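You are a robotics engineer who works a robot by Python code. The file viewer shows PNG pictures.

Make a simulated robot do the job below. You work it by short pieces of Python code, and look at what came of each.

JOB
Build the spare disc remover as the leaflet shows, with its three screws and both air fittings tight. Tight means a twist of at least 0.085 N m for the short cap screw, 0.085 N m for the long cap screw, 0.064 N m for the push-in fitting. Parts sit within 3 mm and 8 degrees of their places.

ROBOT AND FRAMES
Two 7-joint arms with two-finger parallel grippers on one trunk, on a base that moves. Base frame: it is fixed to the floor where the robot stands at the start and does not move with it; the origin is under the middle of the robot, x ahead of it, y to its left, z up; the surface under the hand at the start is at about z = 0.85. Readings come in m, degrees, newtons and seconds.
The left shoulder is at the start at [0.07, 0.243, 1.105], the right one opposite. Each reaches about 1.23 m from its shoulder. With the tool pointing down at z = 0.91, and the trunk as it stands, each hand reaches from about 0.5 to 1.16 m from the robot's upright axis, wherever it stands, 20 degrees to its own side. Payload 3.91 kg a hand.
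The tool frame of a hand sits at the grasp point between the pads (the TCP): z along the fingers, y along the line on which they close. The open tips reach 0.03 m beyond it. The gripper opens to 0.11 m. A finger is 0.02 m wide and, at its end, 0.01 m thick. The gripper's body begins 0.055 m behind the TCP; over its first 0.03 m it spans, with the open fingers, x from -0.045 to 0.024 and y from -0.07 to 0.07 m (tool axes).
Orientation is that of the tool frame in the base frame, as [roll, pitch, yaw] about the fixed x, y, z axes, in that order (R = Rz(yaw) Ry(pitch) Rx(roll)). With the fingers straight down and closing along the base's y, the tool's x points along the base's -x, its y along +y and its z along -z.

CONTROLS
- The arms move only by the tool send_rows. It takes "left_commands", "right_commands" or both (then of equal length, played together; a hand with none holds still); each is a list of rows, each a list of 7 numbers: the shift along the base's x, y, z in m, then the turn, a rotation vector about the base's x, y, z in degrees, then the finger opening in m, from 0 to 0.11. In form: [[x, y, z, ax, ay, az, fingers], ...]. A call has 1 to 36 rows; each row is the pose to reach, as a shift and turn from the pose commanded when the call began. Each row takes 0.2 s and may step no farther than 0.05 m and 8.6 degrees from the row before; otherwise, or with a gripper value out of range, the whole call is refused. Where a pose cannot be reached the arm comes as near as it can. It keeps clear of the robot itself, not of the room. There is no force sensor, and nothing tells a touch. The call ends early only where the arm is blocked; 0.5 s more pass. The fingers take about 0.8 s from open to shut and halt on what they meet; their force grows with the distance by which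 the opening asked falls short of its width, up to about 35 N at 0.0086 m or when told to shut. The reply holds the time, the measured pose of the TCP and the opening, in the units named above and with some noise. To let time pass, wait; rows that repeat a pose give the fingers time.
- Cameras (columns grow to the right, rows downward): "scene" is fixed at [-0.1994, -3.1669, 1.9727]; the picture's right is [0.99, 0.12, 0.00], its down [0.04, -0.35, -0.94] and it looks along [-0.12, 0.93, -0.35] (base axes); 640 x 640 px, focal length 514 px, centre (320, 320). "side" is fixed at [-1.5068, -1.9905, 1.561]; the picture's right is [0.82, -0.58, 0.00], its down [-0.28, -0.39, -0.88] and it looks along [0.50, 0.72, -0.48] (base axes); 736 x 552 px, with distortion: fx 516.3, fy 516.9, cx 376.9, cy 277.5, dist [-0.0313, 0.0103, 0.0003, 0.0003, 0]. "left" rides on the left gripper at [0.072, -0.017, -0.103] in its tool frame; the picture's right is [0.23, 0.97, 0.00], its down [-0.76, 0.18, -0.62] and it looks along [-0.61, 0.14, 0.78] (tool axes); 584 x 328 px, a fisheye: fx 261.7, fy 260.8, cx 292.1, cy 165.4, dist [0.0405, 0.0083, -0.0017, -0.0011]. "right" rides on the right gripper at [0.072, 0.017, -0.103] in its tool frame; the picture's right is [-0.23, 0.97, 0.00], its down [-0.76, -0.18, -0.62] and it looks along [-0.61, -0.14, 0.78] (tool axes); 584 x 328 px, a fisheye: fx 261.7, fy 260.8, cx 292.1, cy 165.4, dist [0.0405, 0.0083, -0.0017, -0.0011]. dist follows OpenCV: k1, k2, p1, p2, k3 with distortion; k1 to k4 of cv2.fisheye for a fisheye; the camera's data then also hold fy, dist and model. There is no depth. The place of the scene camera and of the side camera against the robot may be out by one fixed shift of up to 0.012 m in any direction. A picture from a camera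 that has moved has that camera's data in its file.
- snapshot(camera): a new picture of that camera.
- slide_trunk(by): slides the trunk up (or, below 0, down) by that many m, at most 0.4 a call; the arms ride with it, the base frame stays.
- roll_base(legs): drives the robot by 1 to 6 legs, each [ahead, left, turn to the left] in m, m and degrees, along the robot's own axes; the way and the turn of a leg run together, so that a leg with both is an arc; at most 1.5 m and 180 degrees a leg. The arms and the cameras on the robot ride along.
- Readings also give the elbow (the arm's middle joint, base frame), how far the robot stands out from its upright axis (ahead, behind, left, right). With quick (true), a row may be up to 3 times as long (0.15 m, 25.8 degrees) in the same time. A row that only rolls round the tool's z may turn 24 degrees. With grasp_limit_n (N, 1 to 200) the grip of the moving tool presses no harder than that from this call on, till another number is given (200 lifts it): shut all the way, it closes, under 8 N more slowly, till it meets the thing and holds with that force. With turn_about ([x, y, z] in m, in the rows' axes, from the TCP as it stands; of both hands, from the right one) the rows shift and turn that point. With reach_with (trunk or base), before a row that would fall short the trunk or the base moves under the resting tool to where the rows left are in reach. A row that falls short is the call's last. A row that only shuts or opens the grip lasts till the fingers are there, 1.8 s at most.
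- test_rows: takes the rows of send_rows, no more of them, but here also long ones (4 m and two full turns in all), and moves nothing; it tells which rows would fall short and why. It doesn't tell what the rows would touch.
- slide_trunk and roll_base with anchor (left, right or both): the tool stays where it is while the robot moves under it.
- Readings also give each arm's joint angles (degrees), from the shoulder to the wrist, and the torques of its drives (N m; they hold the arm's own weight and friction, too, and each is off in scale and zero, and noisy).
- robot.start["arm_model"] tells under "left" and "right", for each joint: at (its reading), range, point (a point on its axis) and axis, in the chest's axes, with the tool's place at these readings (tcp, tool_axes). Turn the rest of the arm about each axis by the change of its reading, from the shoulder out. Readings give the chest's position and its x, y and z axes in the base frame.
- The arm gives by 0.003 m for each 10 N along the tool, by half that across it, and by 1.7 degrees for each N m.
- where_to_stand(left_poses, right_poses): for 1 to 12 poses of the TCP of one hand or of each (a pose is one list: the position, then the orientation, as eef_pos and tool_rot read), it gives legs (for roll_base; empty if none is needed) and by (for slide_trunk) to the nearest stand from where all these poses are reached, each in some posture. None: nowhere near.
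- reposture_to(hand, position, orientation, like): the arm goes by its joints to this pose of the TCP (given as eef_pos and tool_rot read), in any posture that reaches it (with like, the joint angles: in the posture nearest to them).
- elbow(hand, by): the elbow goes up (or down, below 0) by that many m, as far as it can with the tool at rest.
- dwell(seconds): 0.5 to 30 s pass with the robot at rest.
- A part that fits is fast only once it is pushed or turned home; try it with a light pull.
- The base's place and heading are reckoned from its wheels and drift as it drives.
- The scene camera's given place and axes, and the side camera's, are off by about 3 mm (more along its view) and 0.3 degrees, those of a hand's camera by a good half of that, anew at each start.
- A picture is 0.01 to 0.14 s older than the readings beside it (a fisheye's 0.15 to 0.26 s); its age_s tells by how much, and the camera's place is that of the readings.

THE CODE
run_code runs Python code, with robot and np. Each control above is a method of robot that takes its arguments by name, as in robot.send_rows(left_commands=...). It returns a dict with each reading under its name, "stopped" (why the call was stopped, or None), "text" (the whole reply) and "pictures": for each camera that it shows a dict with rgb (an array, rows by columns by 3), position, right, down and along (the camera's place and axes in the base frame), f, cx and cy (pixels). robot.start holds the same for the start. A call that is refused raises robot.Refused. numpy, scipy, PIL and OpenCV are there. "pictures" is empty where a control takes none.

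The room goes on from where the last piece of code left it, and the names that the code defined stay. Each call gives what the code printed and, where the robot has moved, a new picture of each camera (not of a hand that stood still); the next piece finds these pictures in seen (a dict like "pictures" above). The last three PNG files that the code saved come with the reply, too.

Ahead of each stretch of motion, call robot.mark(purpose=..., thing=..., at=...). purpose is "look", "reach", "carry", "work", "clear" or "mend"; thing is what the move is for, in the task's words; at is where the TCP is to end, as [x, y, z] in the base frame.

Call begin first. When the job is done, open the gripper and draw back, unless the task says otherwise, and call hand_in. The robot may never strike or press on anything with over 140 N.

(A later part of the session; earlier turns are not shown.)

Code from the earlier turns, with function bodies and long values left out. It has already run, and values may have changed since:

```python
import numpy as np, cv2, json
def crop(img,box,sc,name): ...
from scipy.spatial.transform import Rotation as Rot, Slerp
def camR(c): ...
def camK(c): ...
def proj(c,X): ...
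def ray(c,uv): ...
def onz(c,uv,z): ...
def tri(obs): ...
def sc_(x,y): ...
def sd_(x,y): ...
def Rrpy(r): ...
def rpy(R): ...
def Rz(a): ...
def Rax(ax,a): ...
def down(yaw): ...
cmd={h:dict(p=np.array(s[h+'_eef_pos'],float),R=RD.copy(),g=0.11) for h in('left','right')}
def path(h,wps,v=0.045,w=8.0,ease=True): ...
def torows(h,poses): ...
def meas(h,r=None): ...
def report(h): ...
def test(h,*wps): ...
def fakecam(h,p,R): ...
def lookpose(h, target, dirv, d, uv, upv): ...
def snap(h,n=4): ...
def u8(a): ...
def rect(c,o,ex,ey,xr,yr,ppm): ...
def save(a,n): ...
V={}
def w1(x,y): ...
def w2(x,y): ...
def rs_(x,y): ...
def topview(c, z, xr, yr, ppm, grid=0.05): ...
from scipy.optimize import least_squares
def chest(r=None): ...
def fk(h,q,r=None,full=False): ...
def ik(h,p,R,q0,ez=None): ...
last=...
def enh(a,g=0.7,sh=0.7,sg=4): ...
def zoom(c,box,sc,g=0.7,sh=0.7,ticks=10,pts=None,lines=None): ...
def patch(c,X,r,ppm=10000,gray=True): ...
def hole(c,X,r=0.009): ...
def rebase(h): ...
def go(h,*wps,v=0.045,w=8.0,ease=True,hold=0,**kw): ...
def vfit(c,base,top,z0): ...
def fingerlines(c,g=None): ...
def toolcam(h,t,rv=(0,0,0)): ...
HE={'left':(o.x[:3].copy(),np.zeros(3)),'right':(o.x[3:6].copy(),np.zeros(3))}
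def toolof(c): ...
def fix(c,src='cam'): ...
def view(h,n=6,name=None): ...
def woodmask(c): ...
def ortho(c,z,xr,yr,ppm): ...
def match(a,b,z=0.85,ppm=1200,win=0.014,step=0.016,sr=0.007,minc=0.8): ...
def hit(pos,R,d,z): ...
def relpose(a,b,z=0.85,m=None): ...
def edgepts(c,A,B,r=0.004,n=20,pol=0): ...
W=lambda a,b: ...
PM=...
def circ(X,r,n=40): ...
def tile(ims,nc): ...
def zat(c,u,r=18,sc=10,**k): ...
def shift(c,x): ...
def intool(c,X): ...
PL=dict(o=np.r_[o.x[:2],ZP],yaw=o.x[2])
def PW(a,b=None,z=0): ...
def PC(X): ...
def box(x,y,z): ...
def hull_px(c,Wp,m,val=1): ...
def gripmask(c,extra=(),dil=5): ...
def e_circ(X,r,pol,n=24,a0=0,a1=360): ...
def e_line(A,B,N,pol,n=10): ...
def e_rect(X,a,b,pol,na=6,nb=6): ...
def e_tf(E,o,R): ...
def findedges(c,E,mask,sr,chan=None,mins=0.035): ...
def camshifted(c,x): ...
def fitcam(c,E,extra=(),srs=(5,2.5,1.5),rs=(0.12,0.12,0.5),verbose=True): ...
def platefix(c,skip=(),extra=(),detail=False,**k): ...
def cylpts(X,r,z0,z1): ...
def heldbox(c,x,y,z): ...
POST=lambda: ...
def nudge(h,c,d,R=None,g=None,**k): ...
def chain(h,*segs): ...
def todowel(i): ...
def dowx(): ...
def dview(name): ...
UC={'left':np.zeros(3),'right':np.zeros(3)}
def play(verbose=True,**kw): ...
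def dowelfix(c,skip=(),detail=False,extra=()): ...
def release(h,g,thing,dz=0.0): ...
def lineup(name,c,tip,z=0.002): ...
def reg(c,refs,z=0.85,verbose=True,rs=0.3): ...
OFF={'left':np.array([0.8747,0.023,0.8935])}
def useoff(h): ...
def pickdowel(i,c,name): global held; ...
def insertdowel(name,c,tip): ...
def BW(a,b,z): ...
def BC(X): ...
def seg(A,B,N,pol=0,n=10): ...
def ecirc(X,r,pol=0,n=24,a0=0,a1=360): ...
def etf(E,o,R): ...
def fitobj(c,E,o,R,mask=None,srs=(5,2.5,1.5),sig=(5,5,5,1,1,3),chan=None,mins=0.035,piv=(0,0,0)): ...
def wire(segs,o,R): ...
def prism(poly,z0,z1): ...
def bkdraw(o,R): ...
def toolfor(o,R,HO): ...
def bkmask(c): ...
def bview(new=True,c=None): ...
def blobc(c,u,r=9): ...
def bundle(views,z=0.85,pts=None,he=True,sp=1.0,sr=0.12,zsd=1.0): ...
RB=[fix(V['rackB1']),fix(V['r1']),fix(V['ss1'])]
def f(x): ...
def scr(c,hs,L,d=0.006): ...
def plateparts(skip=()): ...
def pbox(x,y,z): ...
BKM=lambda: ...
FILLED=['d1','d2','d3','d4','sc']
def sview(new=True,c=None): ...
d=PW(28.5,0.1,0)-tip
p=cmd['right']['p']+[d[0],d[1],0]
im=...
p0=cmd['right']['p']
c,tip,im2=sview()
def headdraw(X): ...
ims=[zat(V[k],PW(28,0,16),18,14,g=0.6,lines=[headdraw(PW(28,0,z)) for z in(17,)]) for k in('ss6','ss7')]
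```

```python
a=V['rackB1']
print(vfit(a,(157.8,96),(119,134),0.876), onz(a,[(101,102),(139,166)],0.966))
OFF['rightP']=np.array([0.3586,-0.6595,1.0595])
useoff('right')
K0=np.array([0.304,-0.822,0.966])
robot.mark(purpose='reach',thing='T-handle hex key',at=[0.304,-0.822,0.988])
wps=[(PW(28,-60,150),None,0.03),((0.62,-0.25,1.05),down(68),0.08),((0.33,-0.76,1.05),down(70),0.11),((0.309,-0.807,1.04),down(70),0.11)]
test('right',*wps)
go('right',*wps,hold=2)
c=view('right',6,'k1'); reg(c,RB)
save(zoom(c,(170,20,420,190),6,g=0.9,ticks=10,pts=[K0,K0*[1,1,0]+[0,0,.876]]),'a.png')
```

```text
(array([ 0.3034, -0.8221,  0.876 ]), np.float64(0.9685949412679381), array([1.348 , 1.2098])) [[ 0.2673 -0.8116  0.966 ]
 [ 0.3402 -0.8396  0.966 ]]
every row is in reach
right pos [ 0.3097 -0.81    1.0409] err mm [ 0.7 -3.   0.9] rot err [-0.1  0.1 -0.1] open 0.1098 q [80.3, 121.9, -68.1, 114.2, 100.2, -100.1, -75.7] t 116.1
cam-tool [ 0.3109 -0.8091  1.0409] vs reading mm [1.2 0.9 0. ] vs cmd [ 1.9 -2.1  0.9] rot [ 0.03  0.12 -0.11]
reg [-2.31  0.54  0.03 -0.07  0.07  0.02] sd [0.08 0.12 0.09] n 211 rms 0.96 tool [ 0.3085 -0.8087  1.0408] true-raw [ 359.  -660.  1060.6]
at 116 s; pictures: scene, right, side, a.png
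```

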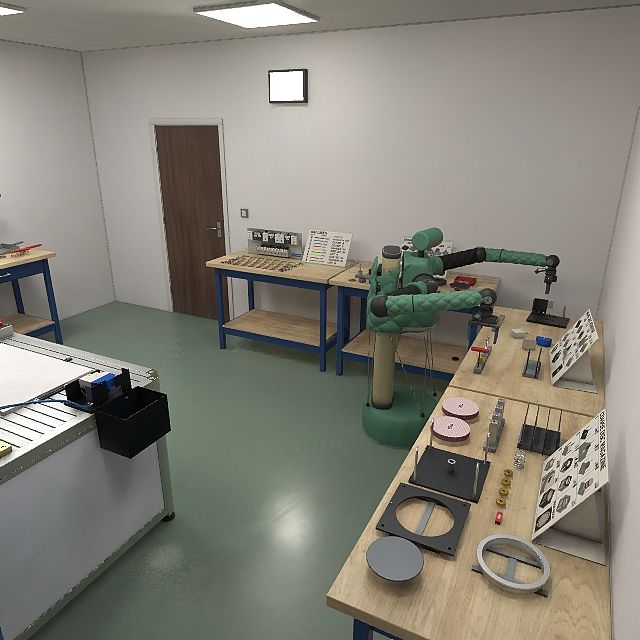

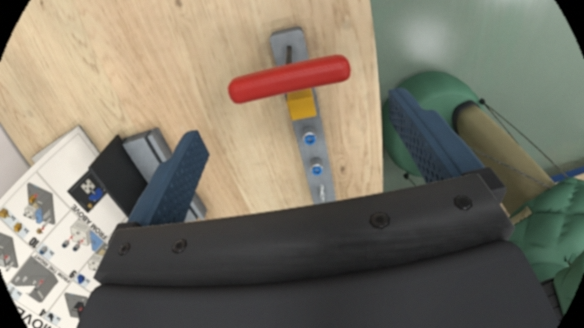

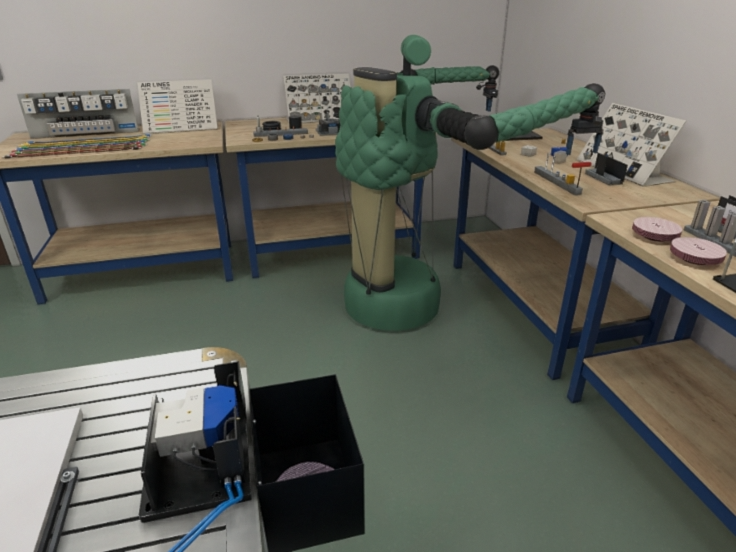

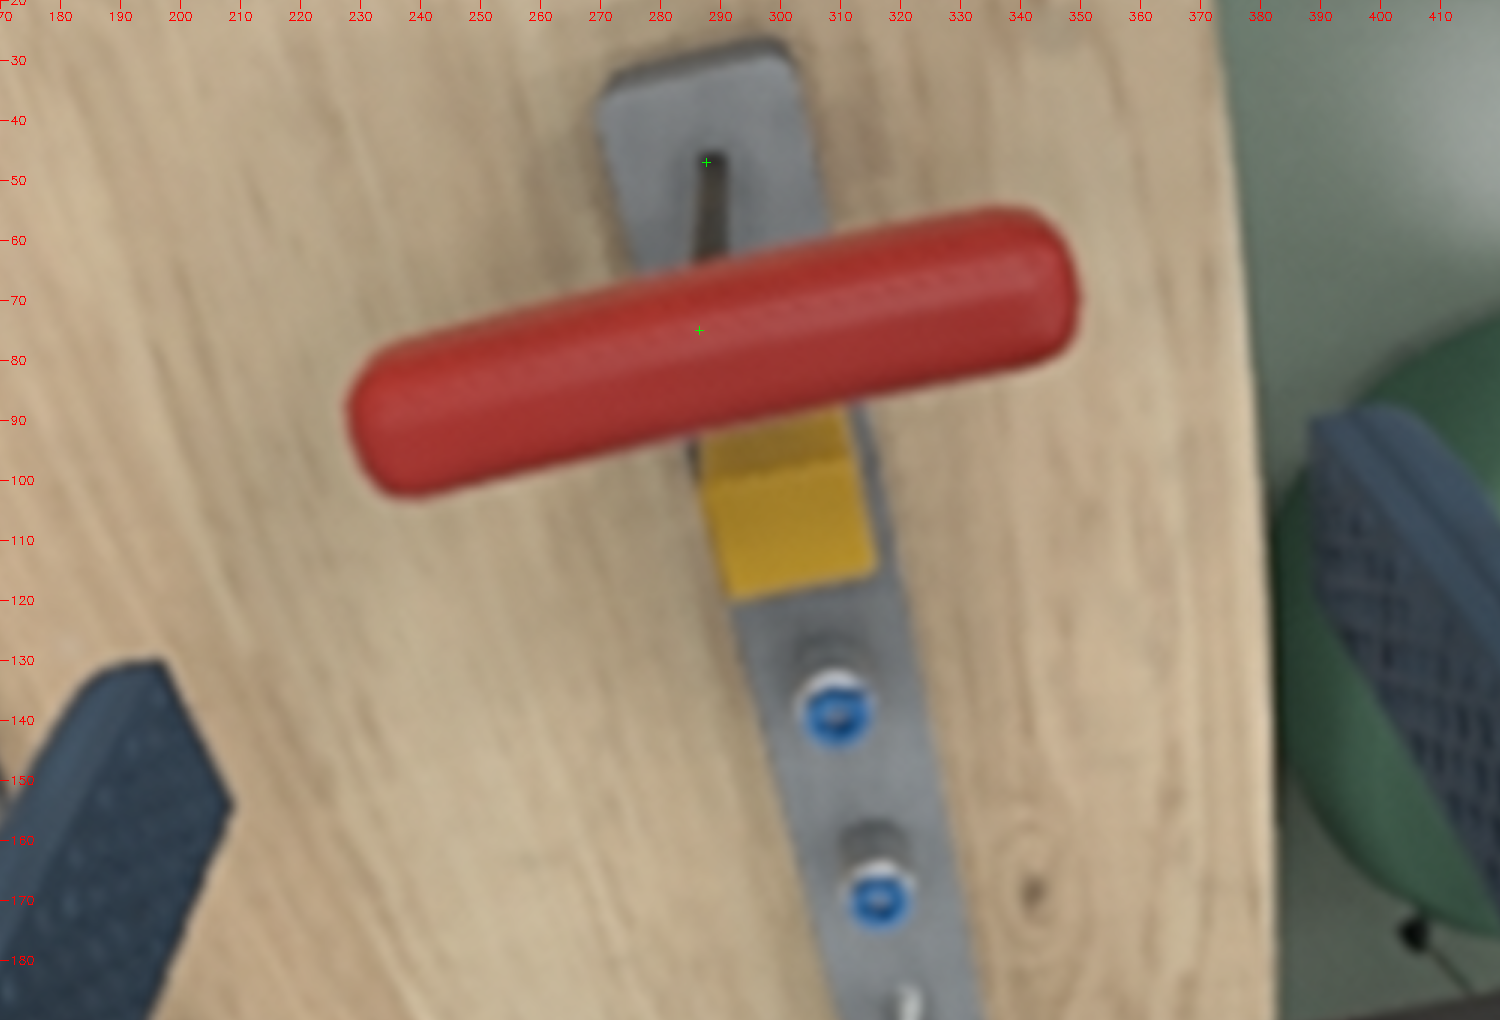

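```python
def contour(c,score,seed,th,up=4):
    S=cv2.resize(score.astype(np.float32),None,fx=up,fy=up,interpolation=cv2.INTER_CUBIC); m=(S>th).astype(np.uint8)
    n,lab=cv2.connectedComponents(m); m=(lab==lab[int(seed[1]*up),int(seed[0]*up)]).astype(np.uint8)
    cs,_=cv2.findContours(m,cv2.RETR_EXTERNAL,cv2.CHAIN_APPROX_NONE); q=max(cs,key=len)[:,0,:].astype(float)
    return ((q+0.5)/up-0.5)[::6]
def red(c):
    I=np.asarray(c['rgb'],np.float32); return I[...,0]*0.85-I[...,1]-0.8*np.abs(I[...,1]-I[...,2])
def sdf_handle(X,L,r,fl):
    a=np.abs(X[...,0])-(L/2-fl); b=np.hypot(X[...,1],X[...,2])-(r-fl)
    return np.hypot(np.maximum(a,0),np.maximum(b,0))+np.minimum(np.maximum(a,b),0)-fl
def silres(c,q,o,R,sdf):
    d=ray(c,q); t0=d@(o-c['position']); ts=t0[:,None]+np.linspace(-.05,.05,201)
    X=(c['position']+d[:,None,:]*ts[...,None]-o)@R
    return sdf(X).min(1)*1e3
k1=V['k1']; a=V['rackB1']
print(red(k1)[78,288],red(k1)[50,240],red(k1)[110,300])
qs=[(k1,contour(k1,red(k1),(288,78),27)),(a,contour(a,red(a),(119,134),27))]
def f(x):
    R=Rot.from_euler('yz',[x[4],x[3]],degrees=True).as_matrix()
    return np.concatenate([silres(c,q,x[:3]*1e-3,R,lambda X:sdf_handle(X,x[5]*1e-3,x[6]*1e-3,x[7]*1e-3)) for c,q in qs])
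o=least_squares(f,[303,-821,968,-20,0,82,9.5,4],loss='soft_l1',f_scale=0.3,diff_step=1e-4,x_scale=1); print(o.x,np.std(o.fun)); KH=o.x.copy()
print(tri([(a,(157.8,96)),(k1,(288.7,47))]))
for n,u1,u2 in[('fit1',(268,68.3),(316.5,170)),('fit2',(227,79),(309.5,139))]: print(n,tri([(a,u1),(k1,u2)]))
save(tile([zat(k1,(289,55),16,14,g=0.8),zat(a,(150,104),20,11,g=0.8),zat(a,(104,106),16,14,g=0.8)],3),'a.png')
```

```text
71.816666 -29.616663 -57.35
[ 303.4085 -821.1472  971.7524  -20.0794   -0.1763   83.2215    9.1295    7.0065] 0.23503254917323815
(array([ 0.3032, -0.8216,  0.8768]), [array([-0. , -0.1]), array([-0.1,  0. ])])
fit1 (array([ 0.3535, -0.6845,  0.897 ]), [array([-0.1, -0.1]), array([-0.1,  0.1])])
fit2 (array([ 0.3379, -0.7274,  0.8966]), [array([-0.1, -0.2]), array([-0.2,  0.1])])
at 116 s; pictures: a.png
```

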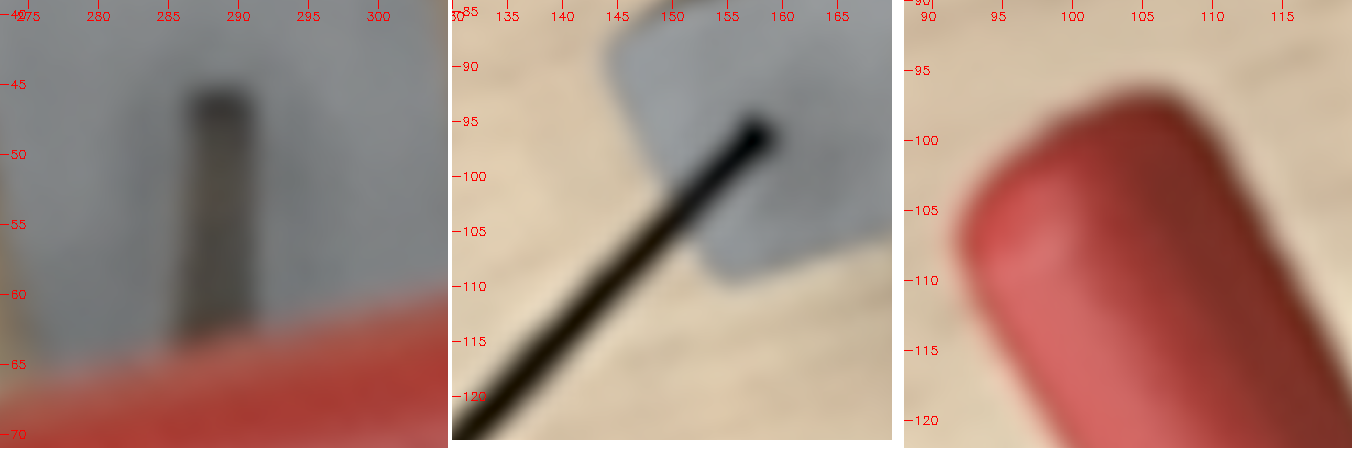

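```python
RB.append(k1)
KC=KH[:3]*1e-3; Rk=down(KH[3]+90)
cmd['right']['p']=k1['p'].copy()
go('right',(KC+[0,0,0.045],Rk,0.105),(KC+[0,0,0.020],Rk,0.098),v=0.013,hold=2)
c=view('right',6,'k2'); reg(c,RB); print(intool(c,KC)*1e3,intool(c,(0.3032,-0.8216,0.8768))*1e3)
def keydraw(o,R,L=0.105):
    return [o+np.array([[x_,0.0091*np.cos(t),0.0091*np.sin(t)] for t in np.linspace(0,6.3,24)])@R.T for x_ in(-.036,.036)]+[o+np.linspace([0,0,0],[0,0,-L],6)@R.T,o+circ((0,0,-L),.0027)@R.T]
save(zoom(c,(180,50,410,180),6,g=0.9,ticks=10,lines=[keydraw(KC,Rz(KH[3]),0.095)]),'a.png')
```

```text
right pos [ 0.3037 -0.8214  0.9908] err mm [ 0.3 -0.3 -1. ] rot err [ 0.1  0.1 -0. ] open 0.0976 q [80.6, 123.2, -74.3, 114.3, 97.9, -94.6, -77.6] t 118.3
cam-tool [ 0.3051 -0.8209  0.9897] vs reading mm [ 1.4  0.5 -1.1] vs cmd [ 1.7  0.3 -2.1] rot [ 0.09 -0.1  -0.04]
reg [-1.64  2.91  0.7  -0.26 -0.    0.07] sd [0.04 0.07 0.05] n 286 rms 0.92 tool [ 0.3034 -0.8184  0.9901] true-raw [ 359.  -657.2 1059. ]
[ 2.5534 -0.901  18.3441] [  2.8373  -0.5967 113.2969]
at 118 s; pictures: scene, right, side, a.png
```

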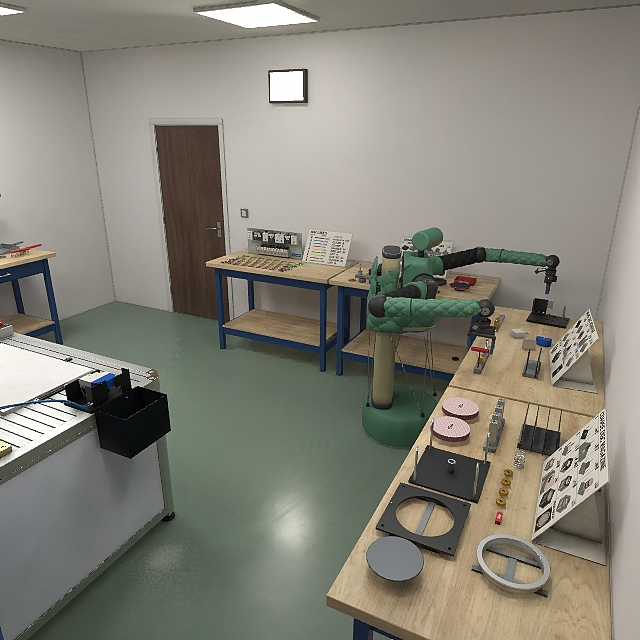

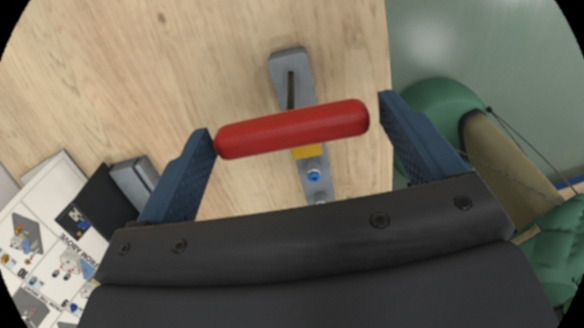

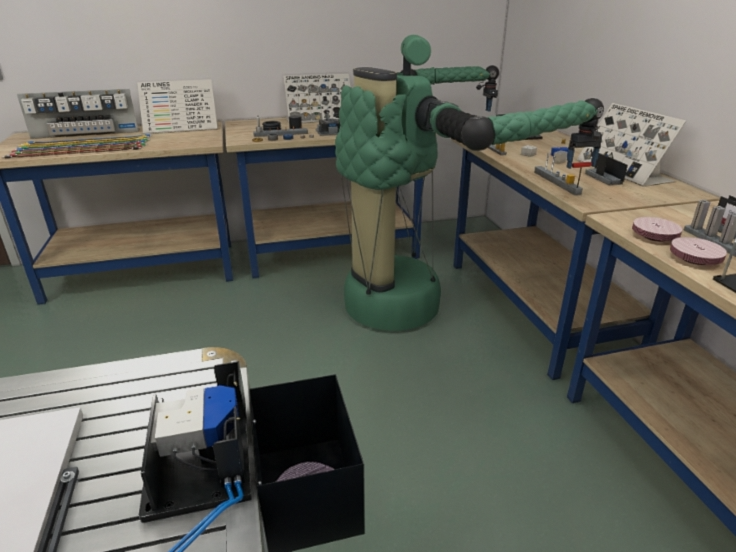

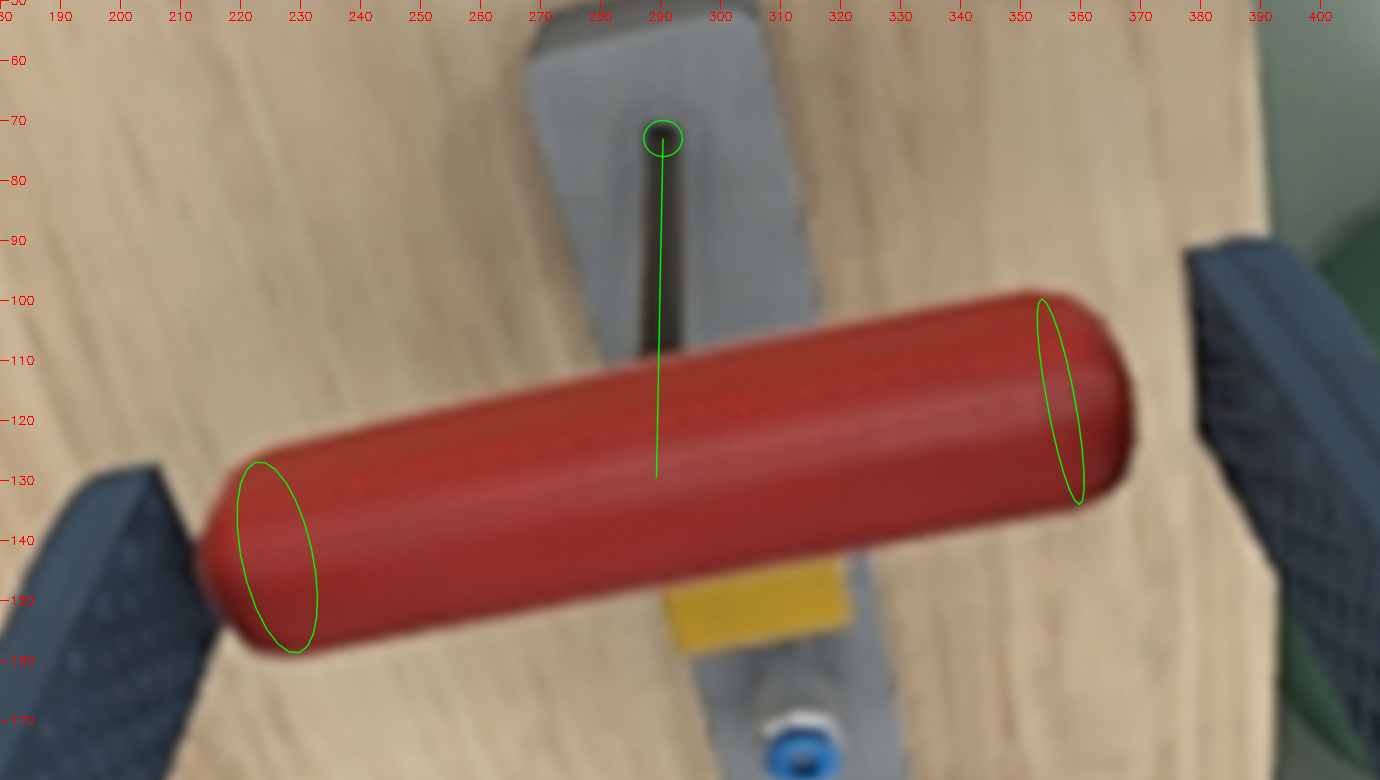

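```python
go('right',(cmd['right']['p']+c['M']@[0.0024,-0.0007,-0.0015],None,0.092),hold=2,verbose=False)
c=view('right',4); reg(c,RB+[V['k2']]); e=intool(c,KC); print(e*1e3)
if abs(e[0])>0.0007 or abs(e[1])>0.001:
    go('right',(cmd['right']['p']+c['M']@[e[0]*.8,e[1]*.8,0],None,None),hold=2,verbose=False)
    c=view('right',4); reg(c,RB+[V['k2']]); e=intool(c,KC); print(e*1e3)
go('right',(None,None,0.06),hold=2,grasp_limit_n=200)
c=view('right',6,'k3'); reg(c,RB+[V['k2']]); print(intool(c,KC)*1e3,intool(c,(0.3032,-0.8216,0.8768))*1e3)
save(zoom(c,(180,50,410,180),6,g=0.9,ticks=10,lines=[keydraw(KC,Rz(KH[3]),0.095)]),'a.png')
```

```text
cam-tool [ 0.3044 -0.8228  0.9931] vs reading mm [0.3 1.4 0.7] vs cmd [ 1.2  0.9 -0.2] rot [ 0.22  0.07 -0.05]
reg [-0.73  2.1  -1.55 -0.06 -0.05  0.09] sd [0.02 0.04 0.03] n 452 rms 0.82 tool [ 0.3037 -0.8207  0.9915] true-raw [ 359.4 -657.  1058.9]
[ 0.5642  0.0771 19.7629]
right pos [ 0.3041 -0.8243  0.9925] err mm [ 0.9 -0.7 -0.8] rot err [ 0.3  0.2 -0. ] open 0.084 q [80.5, 123.0, -74.1, 114.0, 98.1, -94.9, -77.9] t 120.2
cam-tool [ 0.3044 -0.8229  0.9933] vs reading mm [0.3 1.4 0.8] vs cmd [1.2 0.8 0. ] rot [ 0.26  0.13 -0.05]
reg [-0.77  1.82 -1.28 -0.06 -0.06  0.09] sd [0.02 0.04 0.03] n 450 rms 0.8 tool [ 0.3037 -0.8211  0.992 ] true-raw [ 359.4 -657.4 1059.4]
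[ 0.1923  0.1719 20.241 ] [  0.9685  -0.0116 115.1914]
at 120 s; pictures: scene, right, side, a.png
```

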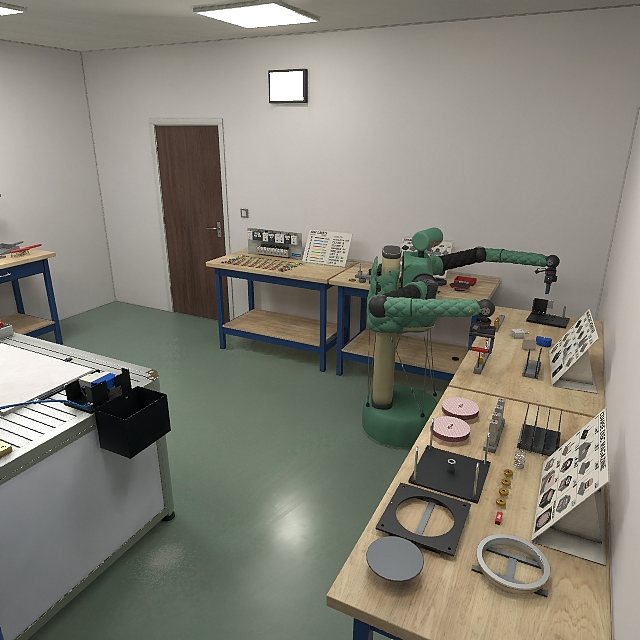

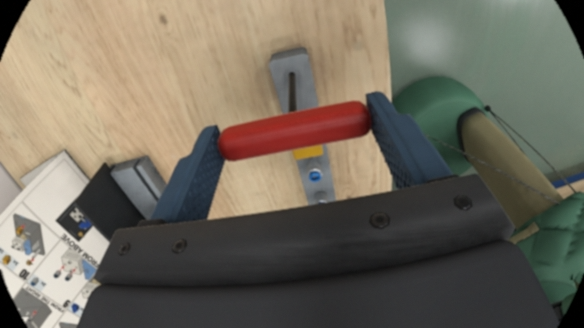

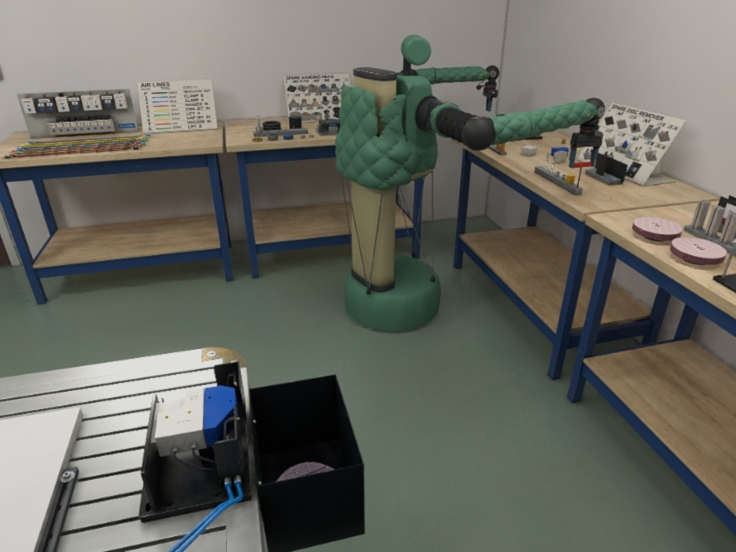

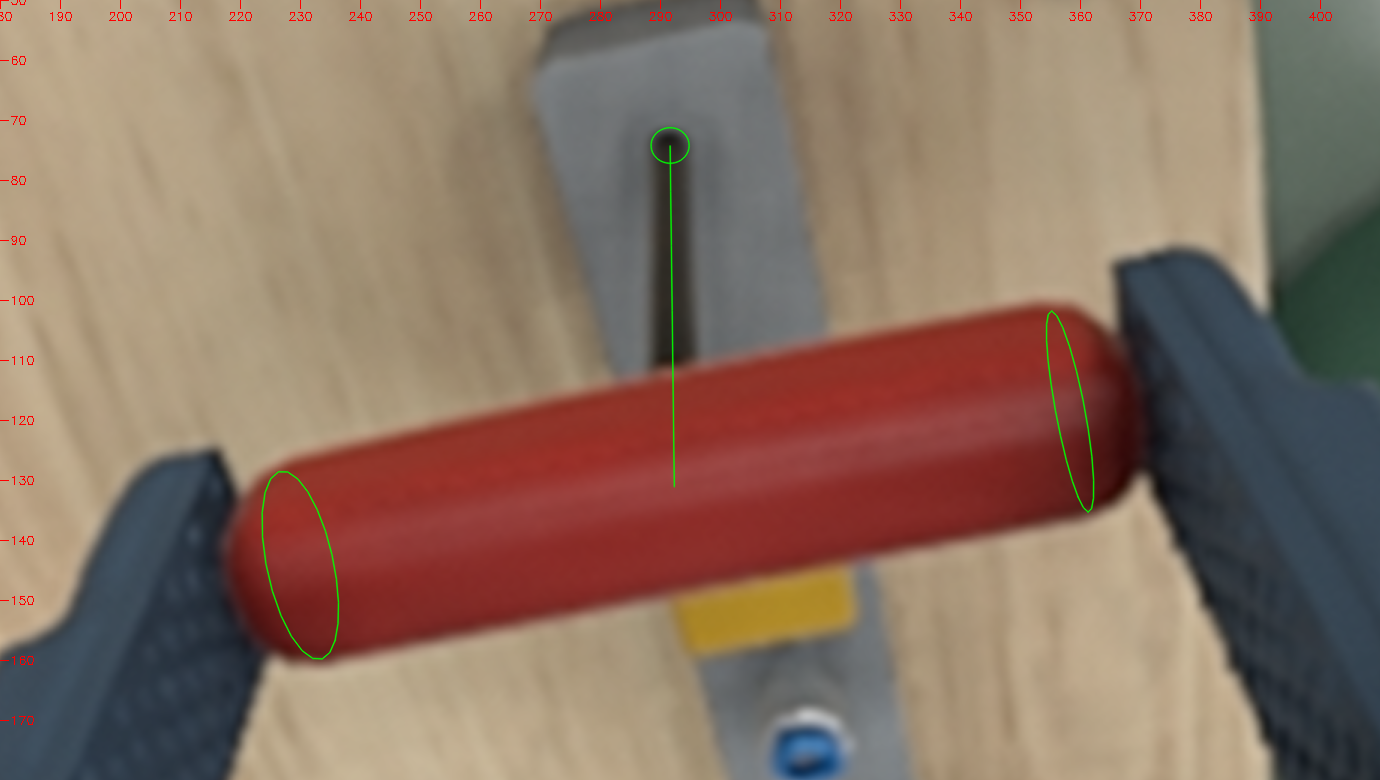

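```python
KPICK=dict(p=c['p'].copy(),M=c['M'].copy(),raw=UC['right'].copy(),R=cmd['right']['R'].copy())
robot.mark(purpose='carry',thing='hex key to the short cap screw',at=list(map(float,PW(28,0,150))))
p0=cmd['right']['p']
go('right',(p0+[0,0,0.035],None,None),(p0+[0.04,0.02,0.075],None,None),v=0.014,hold=2)
c=view('right',8,'k4')
def keyline(c,tip): 
    return [c['p']+np.linspace([0.0002,0.0002,0.02],tip,6)@c['M'].T,circ(c['p']+c['M']@tip,.0027)]
save(np.hstack([zoom(c,(275,55,310,115),14,g=0.9,ticks=5),zoom(c,(275,55,310,115),14,g=0.9,ticks=5,lines=[keyline(c,np.array([0.001,0,z])) for z in(0.125,0.135)])]),'a.png')
```

```text
right pos [ 0.3454 -0.8039  1.0675] err mm [ 2.2 -0.3 -0.8] rot err [ 0.3  0.2 -0. ] open 0.084 q [75.7, 118.5, -62.3, 111.9, 102.2, -101.0, -73.6] t 122.6
cam-tool [ 0.3454 -0.8043  1.0682] vs reading mm [ 0.  -0.4  0.7] vs cmd [ 2.2 -0.7 -0. ] rot [0.17 0.08 0.  ]
at 123 s; pictures: scene, right, side, a.png
```

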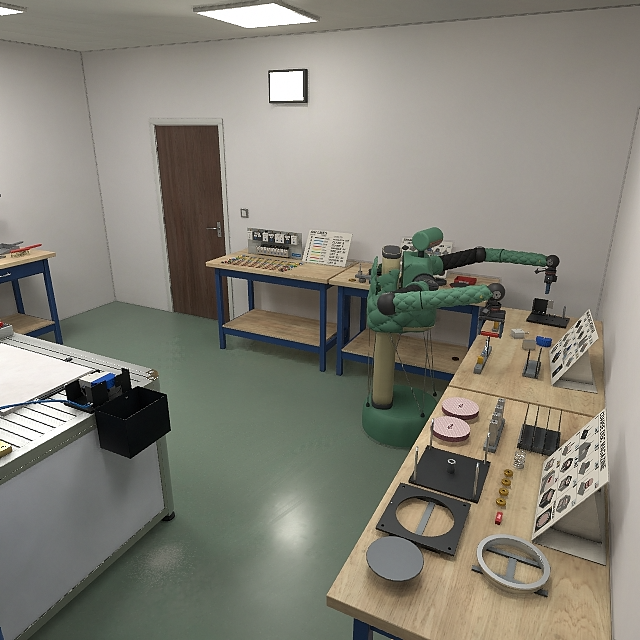

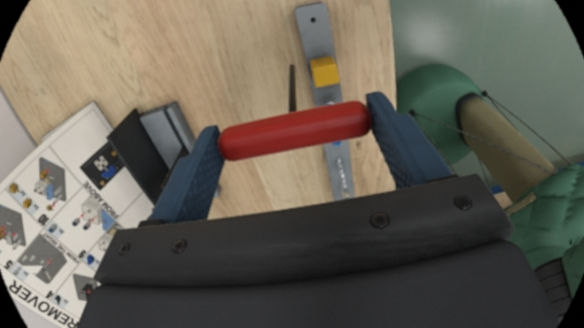

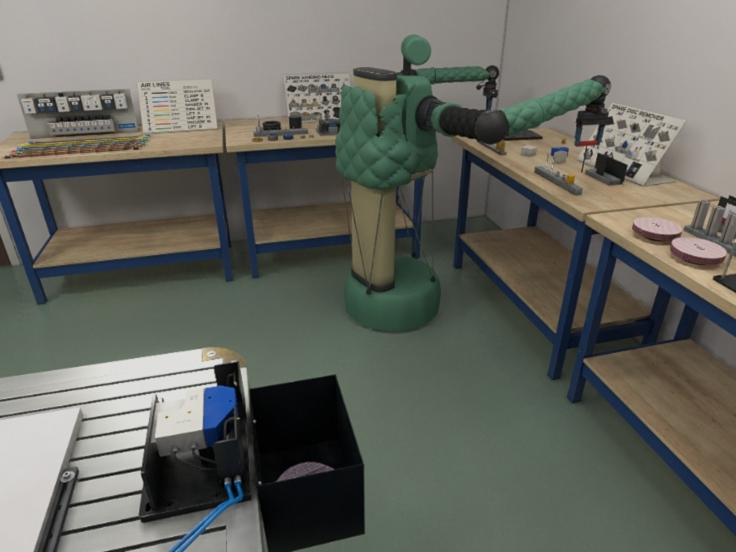

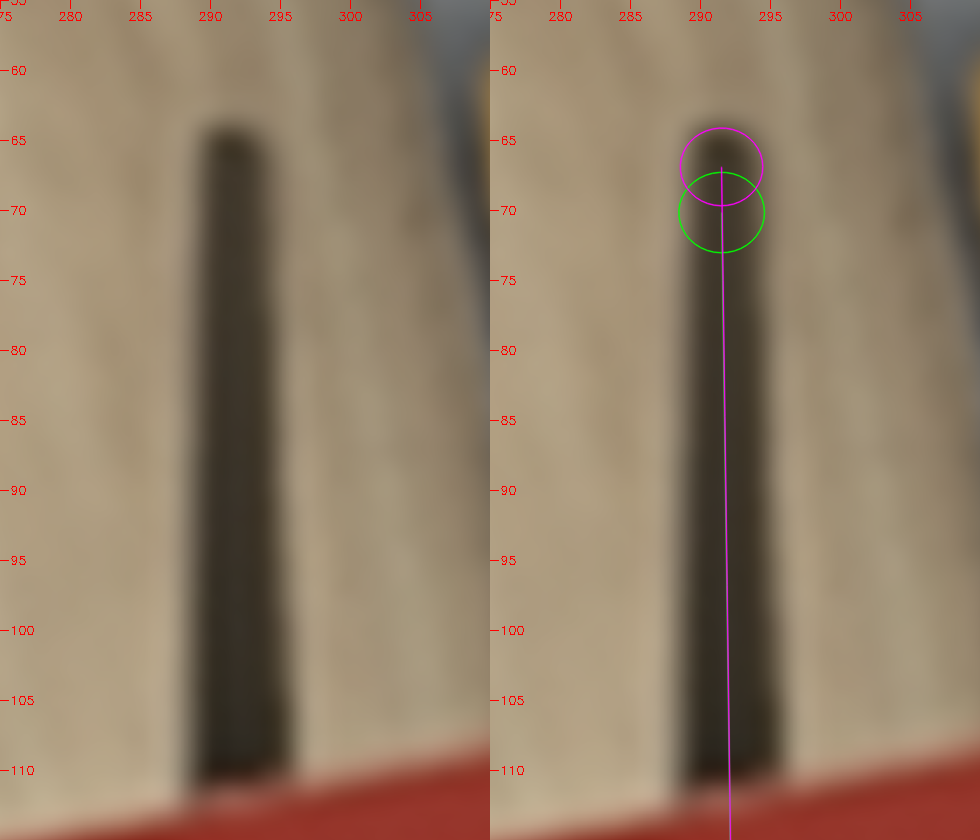

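```python
KT=np.array([0.001,0.0001,0.1365])
cmd['right']['p']=UC['right']+OFF['rightP']
Y0=PL['yaw']+235; Rs=down(Y0); tg=PW(28.2,0,17.3+9)-Rs@KT
wps=[((0.43,-0.72,1.07),down(80),None),((0.62,-0.33,1.07),down(150),None),(PW(28,-70,195),Rs,None),(tg+[0,0,0.012],Rs,None)]
test('right',*wps,(tg,Rs,None),(None,down(Y0-150),None),(None,down(Y0-300),None))
ps=chain('right',(wps,dict(v=0.04)),([(tg,Rs,None)],dict(v=0.006,ease=False)))
play(right=ps+[ps[-1]]*2)
c=view('right',6,'k5')
save(zoom(c,(100,0,480,200),4,g=0.5,ticks=20,pts=[PW(n) for n in PM]+[PW(28,0,17.3)],lines=[keyline(c,KT)]),'a.png')
```

```text
every row is in reach
right pos [0.8259 0.059  1.0263] err mm [ 1.9 -0.9 -0.5] rot err [ 0.1 -0.1 -0. ] open 0.084 q [96.2, 18.9, -82.6, 85.7, 94.6, -99.3, -142.8] t 129.7
cam-tool [0.8263 0.0599 1.0254] vs reading mm [ 0.4  0.9 -0.9] vs cmd [ 2.3  0.  -1.4] rot [ 0.04 -0.02  0.03]
at 130 s; pictures: scene, right, side, a.png
```

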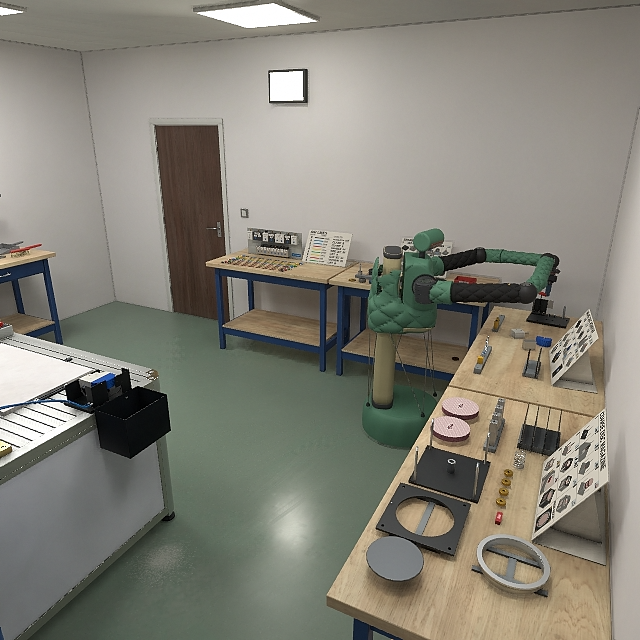

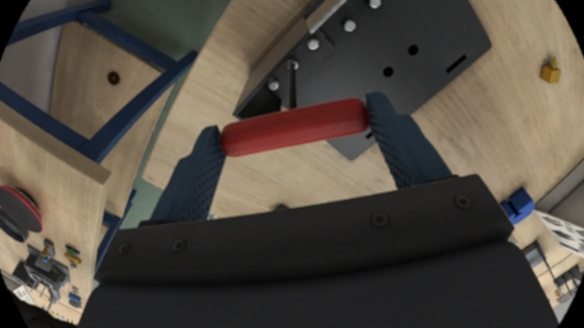

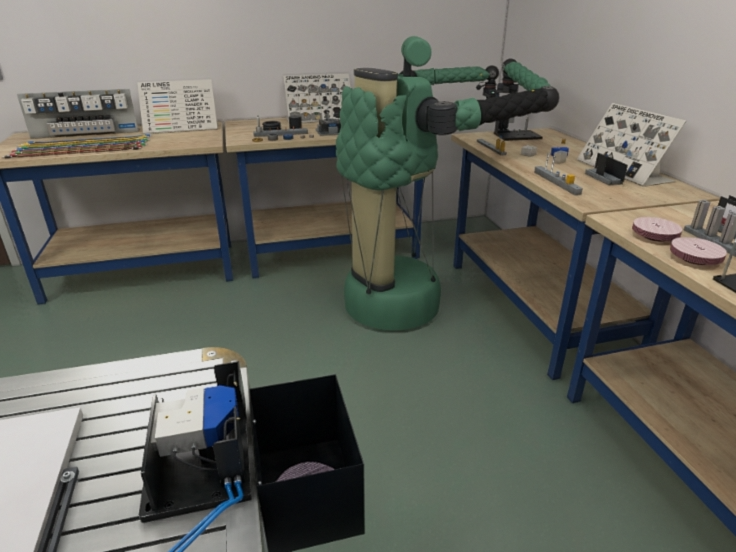

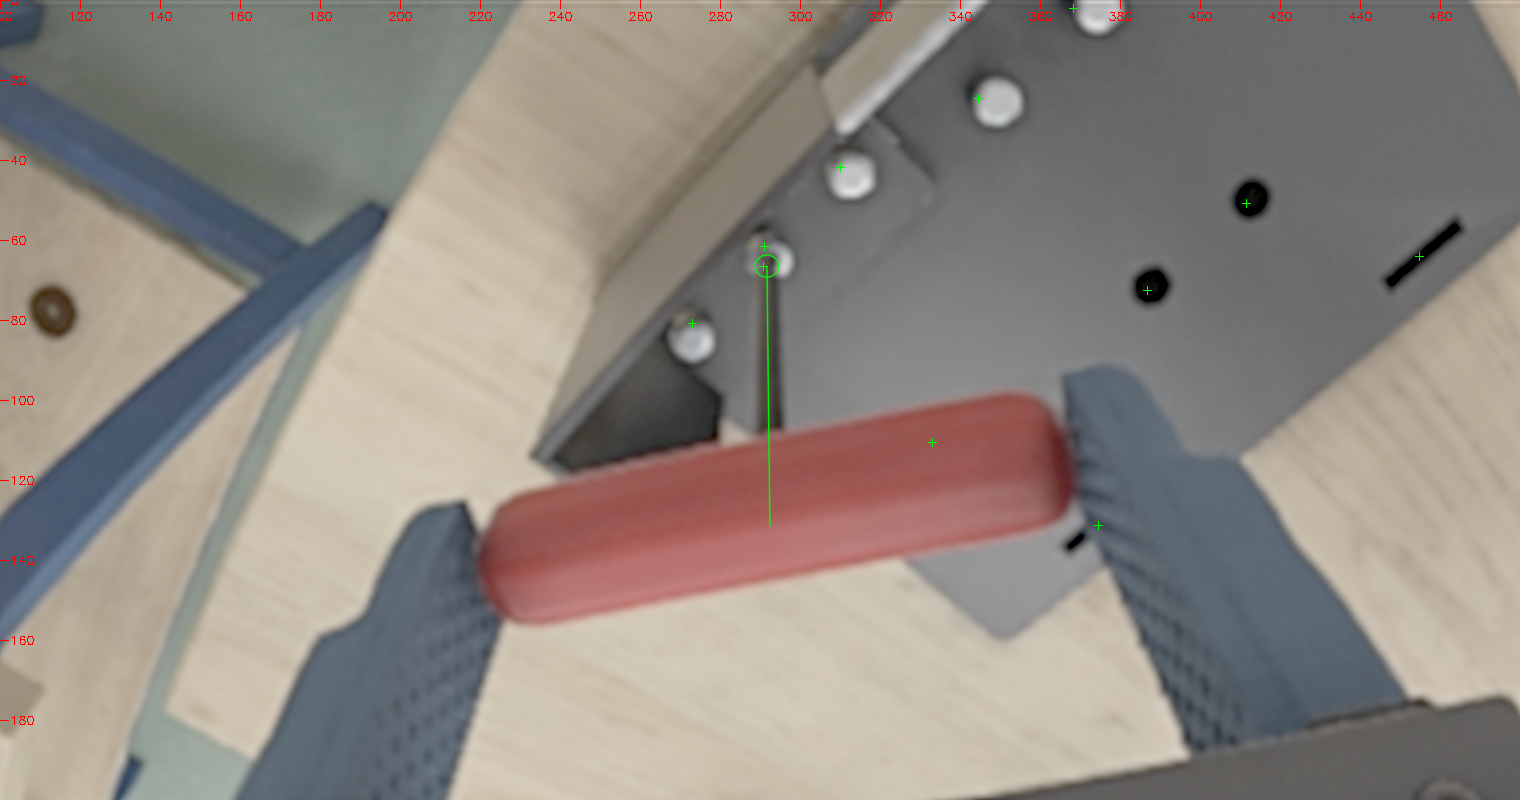

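```python
def handlefit(c,verbose=True):
    tc=toolcam('right',*HE['right']); sc=red(c); th=0.5*(sc[128,290]-25)*0.9
    q=contour(c,sc,(290,128),max(th,5)); q=q[(q[:,0]>240)&(q[:,0]<350)]
    def f(x):
        R=Rot.from_euler('yz',[x[4],90+x[3]],degrees=True).as_matrix()
        return np.r_[silres(tc,q,x[:3]*1e-3,R,lambda X:sdf_handle(X,0.084,0.0091,0.007)),x[1]]
    o=least_squares(f,[0.1,0.01,20,0.01,0.01],loss='soft_l1',f_scale=0.3,diff_step=1e-2,x_scale=1)
    o=least_squares(lambda x:f(x-100),o.x+100,loss='soft_l1',f_scale=0.3,diff_step=1e-4)
    if verbose: print('handle',np.round(o.x-100,2),'rms',np.std(o.fun).round(2))
    return o.x-100
for k in('k3','k4','k5'): handlefit(V[k])
save(tile([zoom(V[k],(200,50,390,170),4,g=0.8,ticks=10) for k in('k3','k4','k5')]+[zoom(V['k5'],(275,45,310,85),12,g=0.8,ticks=5)],2),'a.png')
```

```text
handle [ 4.71  0.   13.07 -0.56  0.85] rms 0.11
handle [ 4.5  -0.   13.4  -1.16  1.83] rms 0.1
handle [ 7.42  0.   11.82  1.33 -1.27] rms 0.14
at 130 s; pictures: a.png
```

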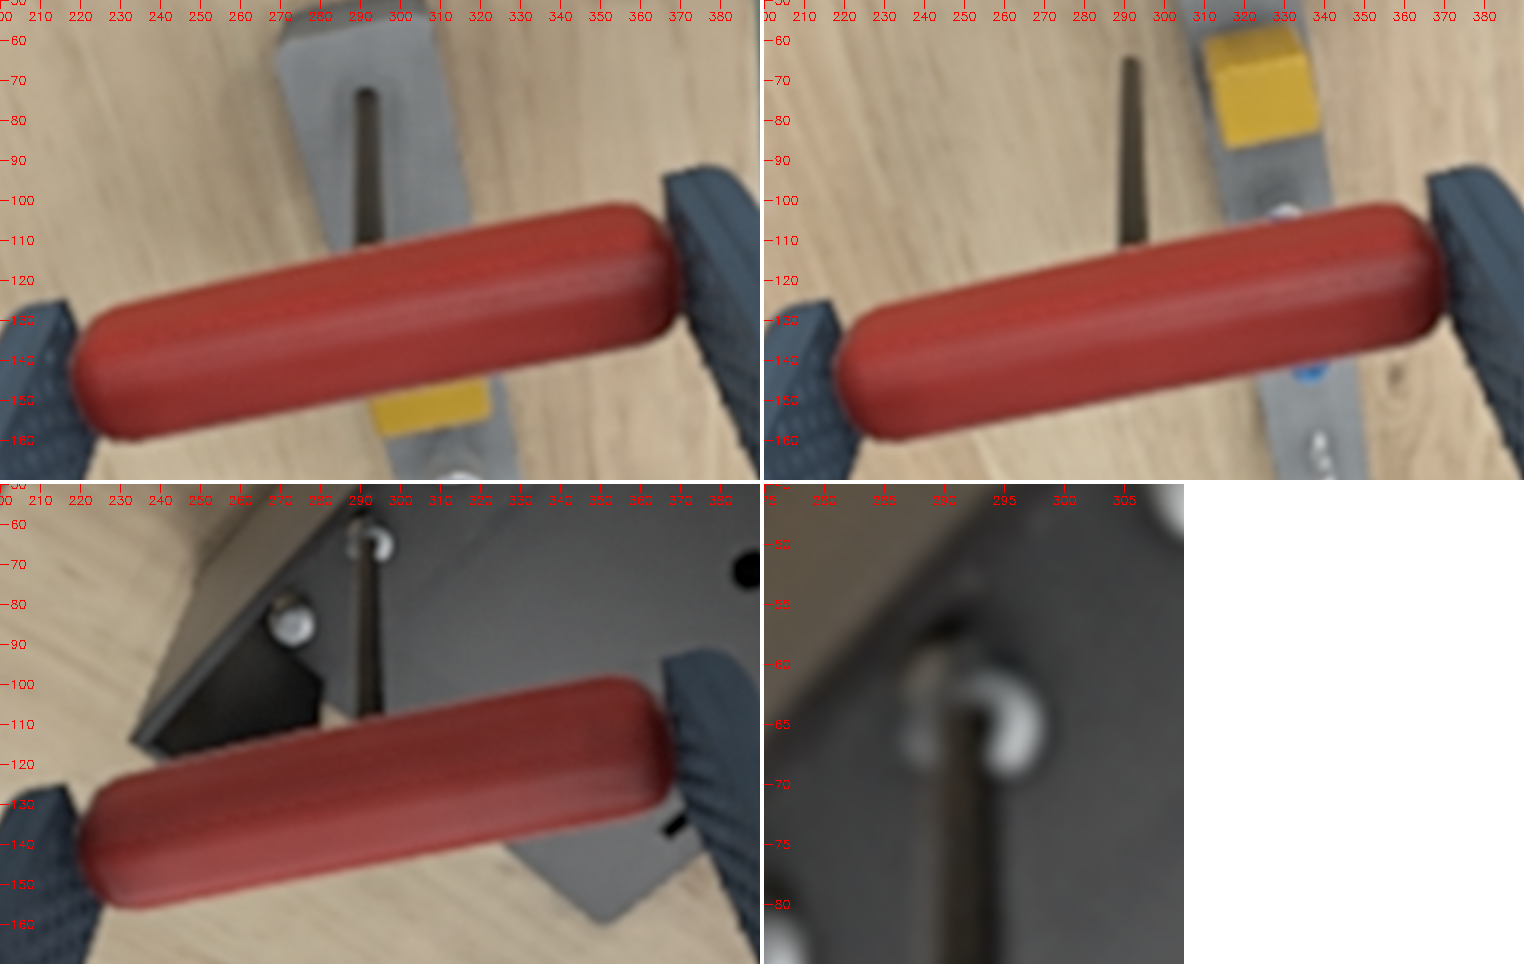

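```python
def handlez(c):
    I=np.asarray(c['rgb'],np.float32); sc=I[...,0]-I[...,1]; out=[]
    for col in(255,270,310,330):
        pr=cv2.resize(sc[85:175,col-2:col+3].mean(1)[:,None],None,fx=1,fy=20,interpolation=cv2.INTER_CUBIC)[:,0]; ys=85+(np.arange(len(pr))+.5)/20-.5
        g=np.gradient(cv2.GaussianBlur(pr[:,None],(0,0),10)[:,0]); out.append((ys[g.argmax()],ys[g.argmin()]))
    out=np.array(out); return out.mean().round(2),np.diff(out,axis=1).mean().round(2),out.mean(1).round(1)
for k in('k3','k4','k5'): print(k,handlez(V[k]))
TOPS=['d3','d4']
def keymask(c): return [heldbox(c,(-.01,.012),(-.043,.043),(.008,.035)),heldbox(c,(-.003,.005),(-.004,.004),(.03,.142))]
def kview(new=True,c=None,n=4,detail=False):
    c=view('right',n) if new else fix(c)
    platefix(c,skip=FILLED,extra=BKM()+[POST()]+keymask(c),detail=detail,rs=(.2,.2,2))
    tip=c['p']+c['M']@KT; print('tip',np.round(PC(tip),2),'true-raw',np.round((c['p']-UC['right'])*1e3,1),'handle',handlez(c),'tq',last['right_joint torques'])
    return c,tip
def kim(c,X): return zoom(c,(275,48,310,83),14,g=0.7,ticks=5,lines=[keyline(c,KT)[1:],[circ(X,.005)]])
KT=np.array([0.001,0.0001,0.140])
c,tip=kview(False,V['k5'],detail=True)
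save(kim(c,PW(28.2,0,17.3)),'a.png')
```

```text
k3 (np.float64(130.66), np.float64(36.25), array([138.1, 135. , 126.6, 123. ]))
k4 (np.float64(130.81), np.float64(36.36), array([138. , 135. , 126.9, 123.3]))
k5 (np.float64(127.46), np.float64(36.95), array([134.6, 131.4, 123.7, 120.1]))
fit [ 0.13  0.12 -1.11  0.08  0.43 -0.07] sd [0.63 0.62 0.78 0.16 0.14 0.07] n 132 med 0.2 out 15
  s1 24 0.58 0.29;  s2 24 0.42 0.4;  slotB 24 0.2 0.43;  R 19 -0.02 0.1;  F 9 -0.1 0.07;  N 2 -0.01 0.05;  d3top 20 0.19 0.17;  d4top 10 0.05 0.21;
tool in plate mm [ 28.86   0.23 160.74] tilt [  -0.5     0.17 -125.03]
tip [28.48  0.83 20.74] true-raw [ 360.2 -659.2 1057.4] handle (np.float64(127.46), np.float64(36.95), array([134.6, 131.4, 123.7, 120.1])) tq [58.12, -0.3, 18.19, -1.23, 0.37, 0.03, -0.13]
at 130 s; pictures: a.png
```

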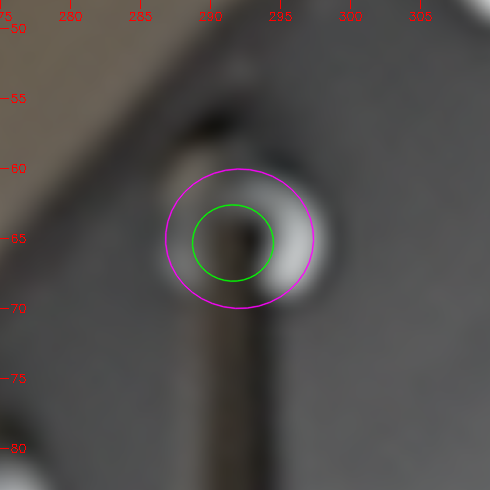

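```python
robot.mark(purpose='work',thing='tighten the short cap screw',at=list(map(float,PW(28,0,152))))
d=PW(28.1,0.0,0)-tip; p=cmd['right']['p']+[d[0],d[1],0]
go('right',(p+[0,0,-0.001],None,None),(p+[0,0,-0.008],None,None),v=0.0025,ease=False,hold=2)
c,tip=kview(); save(kim(c,PW(28.2,0,17.3)),'a.png')
```

```text
right pos [0.8236 0.0587 1.0241] err mm [ 0.3 -0.6  5.3] rot err [ 0.3 -0.5 -0. ] open 0.084 q [96.0, 19.2, -82.5, 86.1, 94.2, -99.0, -142.5] t 130.9
cam-tool [0.8254 0.0595 1.0243] vs reading mm [1.8 0.8 0.2] vs cmd [2.1 0.1 5.5] rot [ 0.35 -0.45 -0.04]
fit [-0.88 -0.38 -2.27  0.02  0.31 -0.03] sd [0.63 0.55 0.72 0.15 0.13 0.07] n 134 med 0.2 out 12
tool in plate mm [ 27.85  -1.46 158.41] tilt [   0.2     0.45 -125.07]
tip [28.45  0.27 18.42] true-raw [ 359.3 -659.7 1063.1] handle (np.float64(127.48), np.float64(37.0), array([134.6, 131.5, 123.7, 120.1])) tq [48.85, -1.49, 11.01, -0.99, 0.84, -0.41, -0.08]
at 131 s; pictures: scene, side, a.png
```

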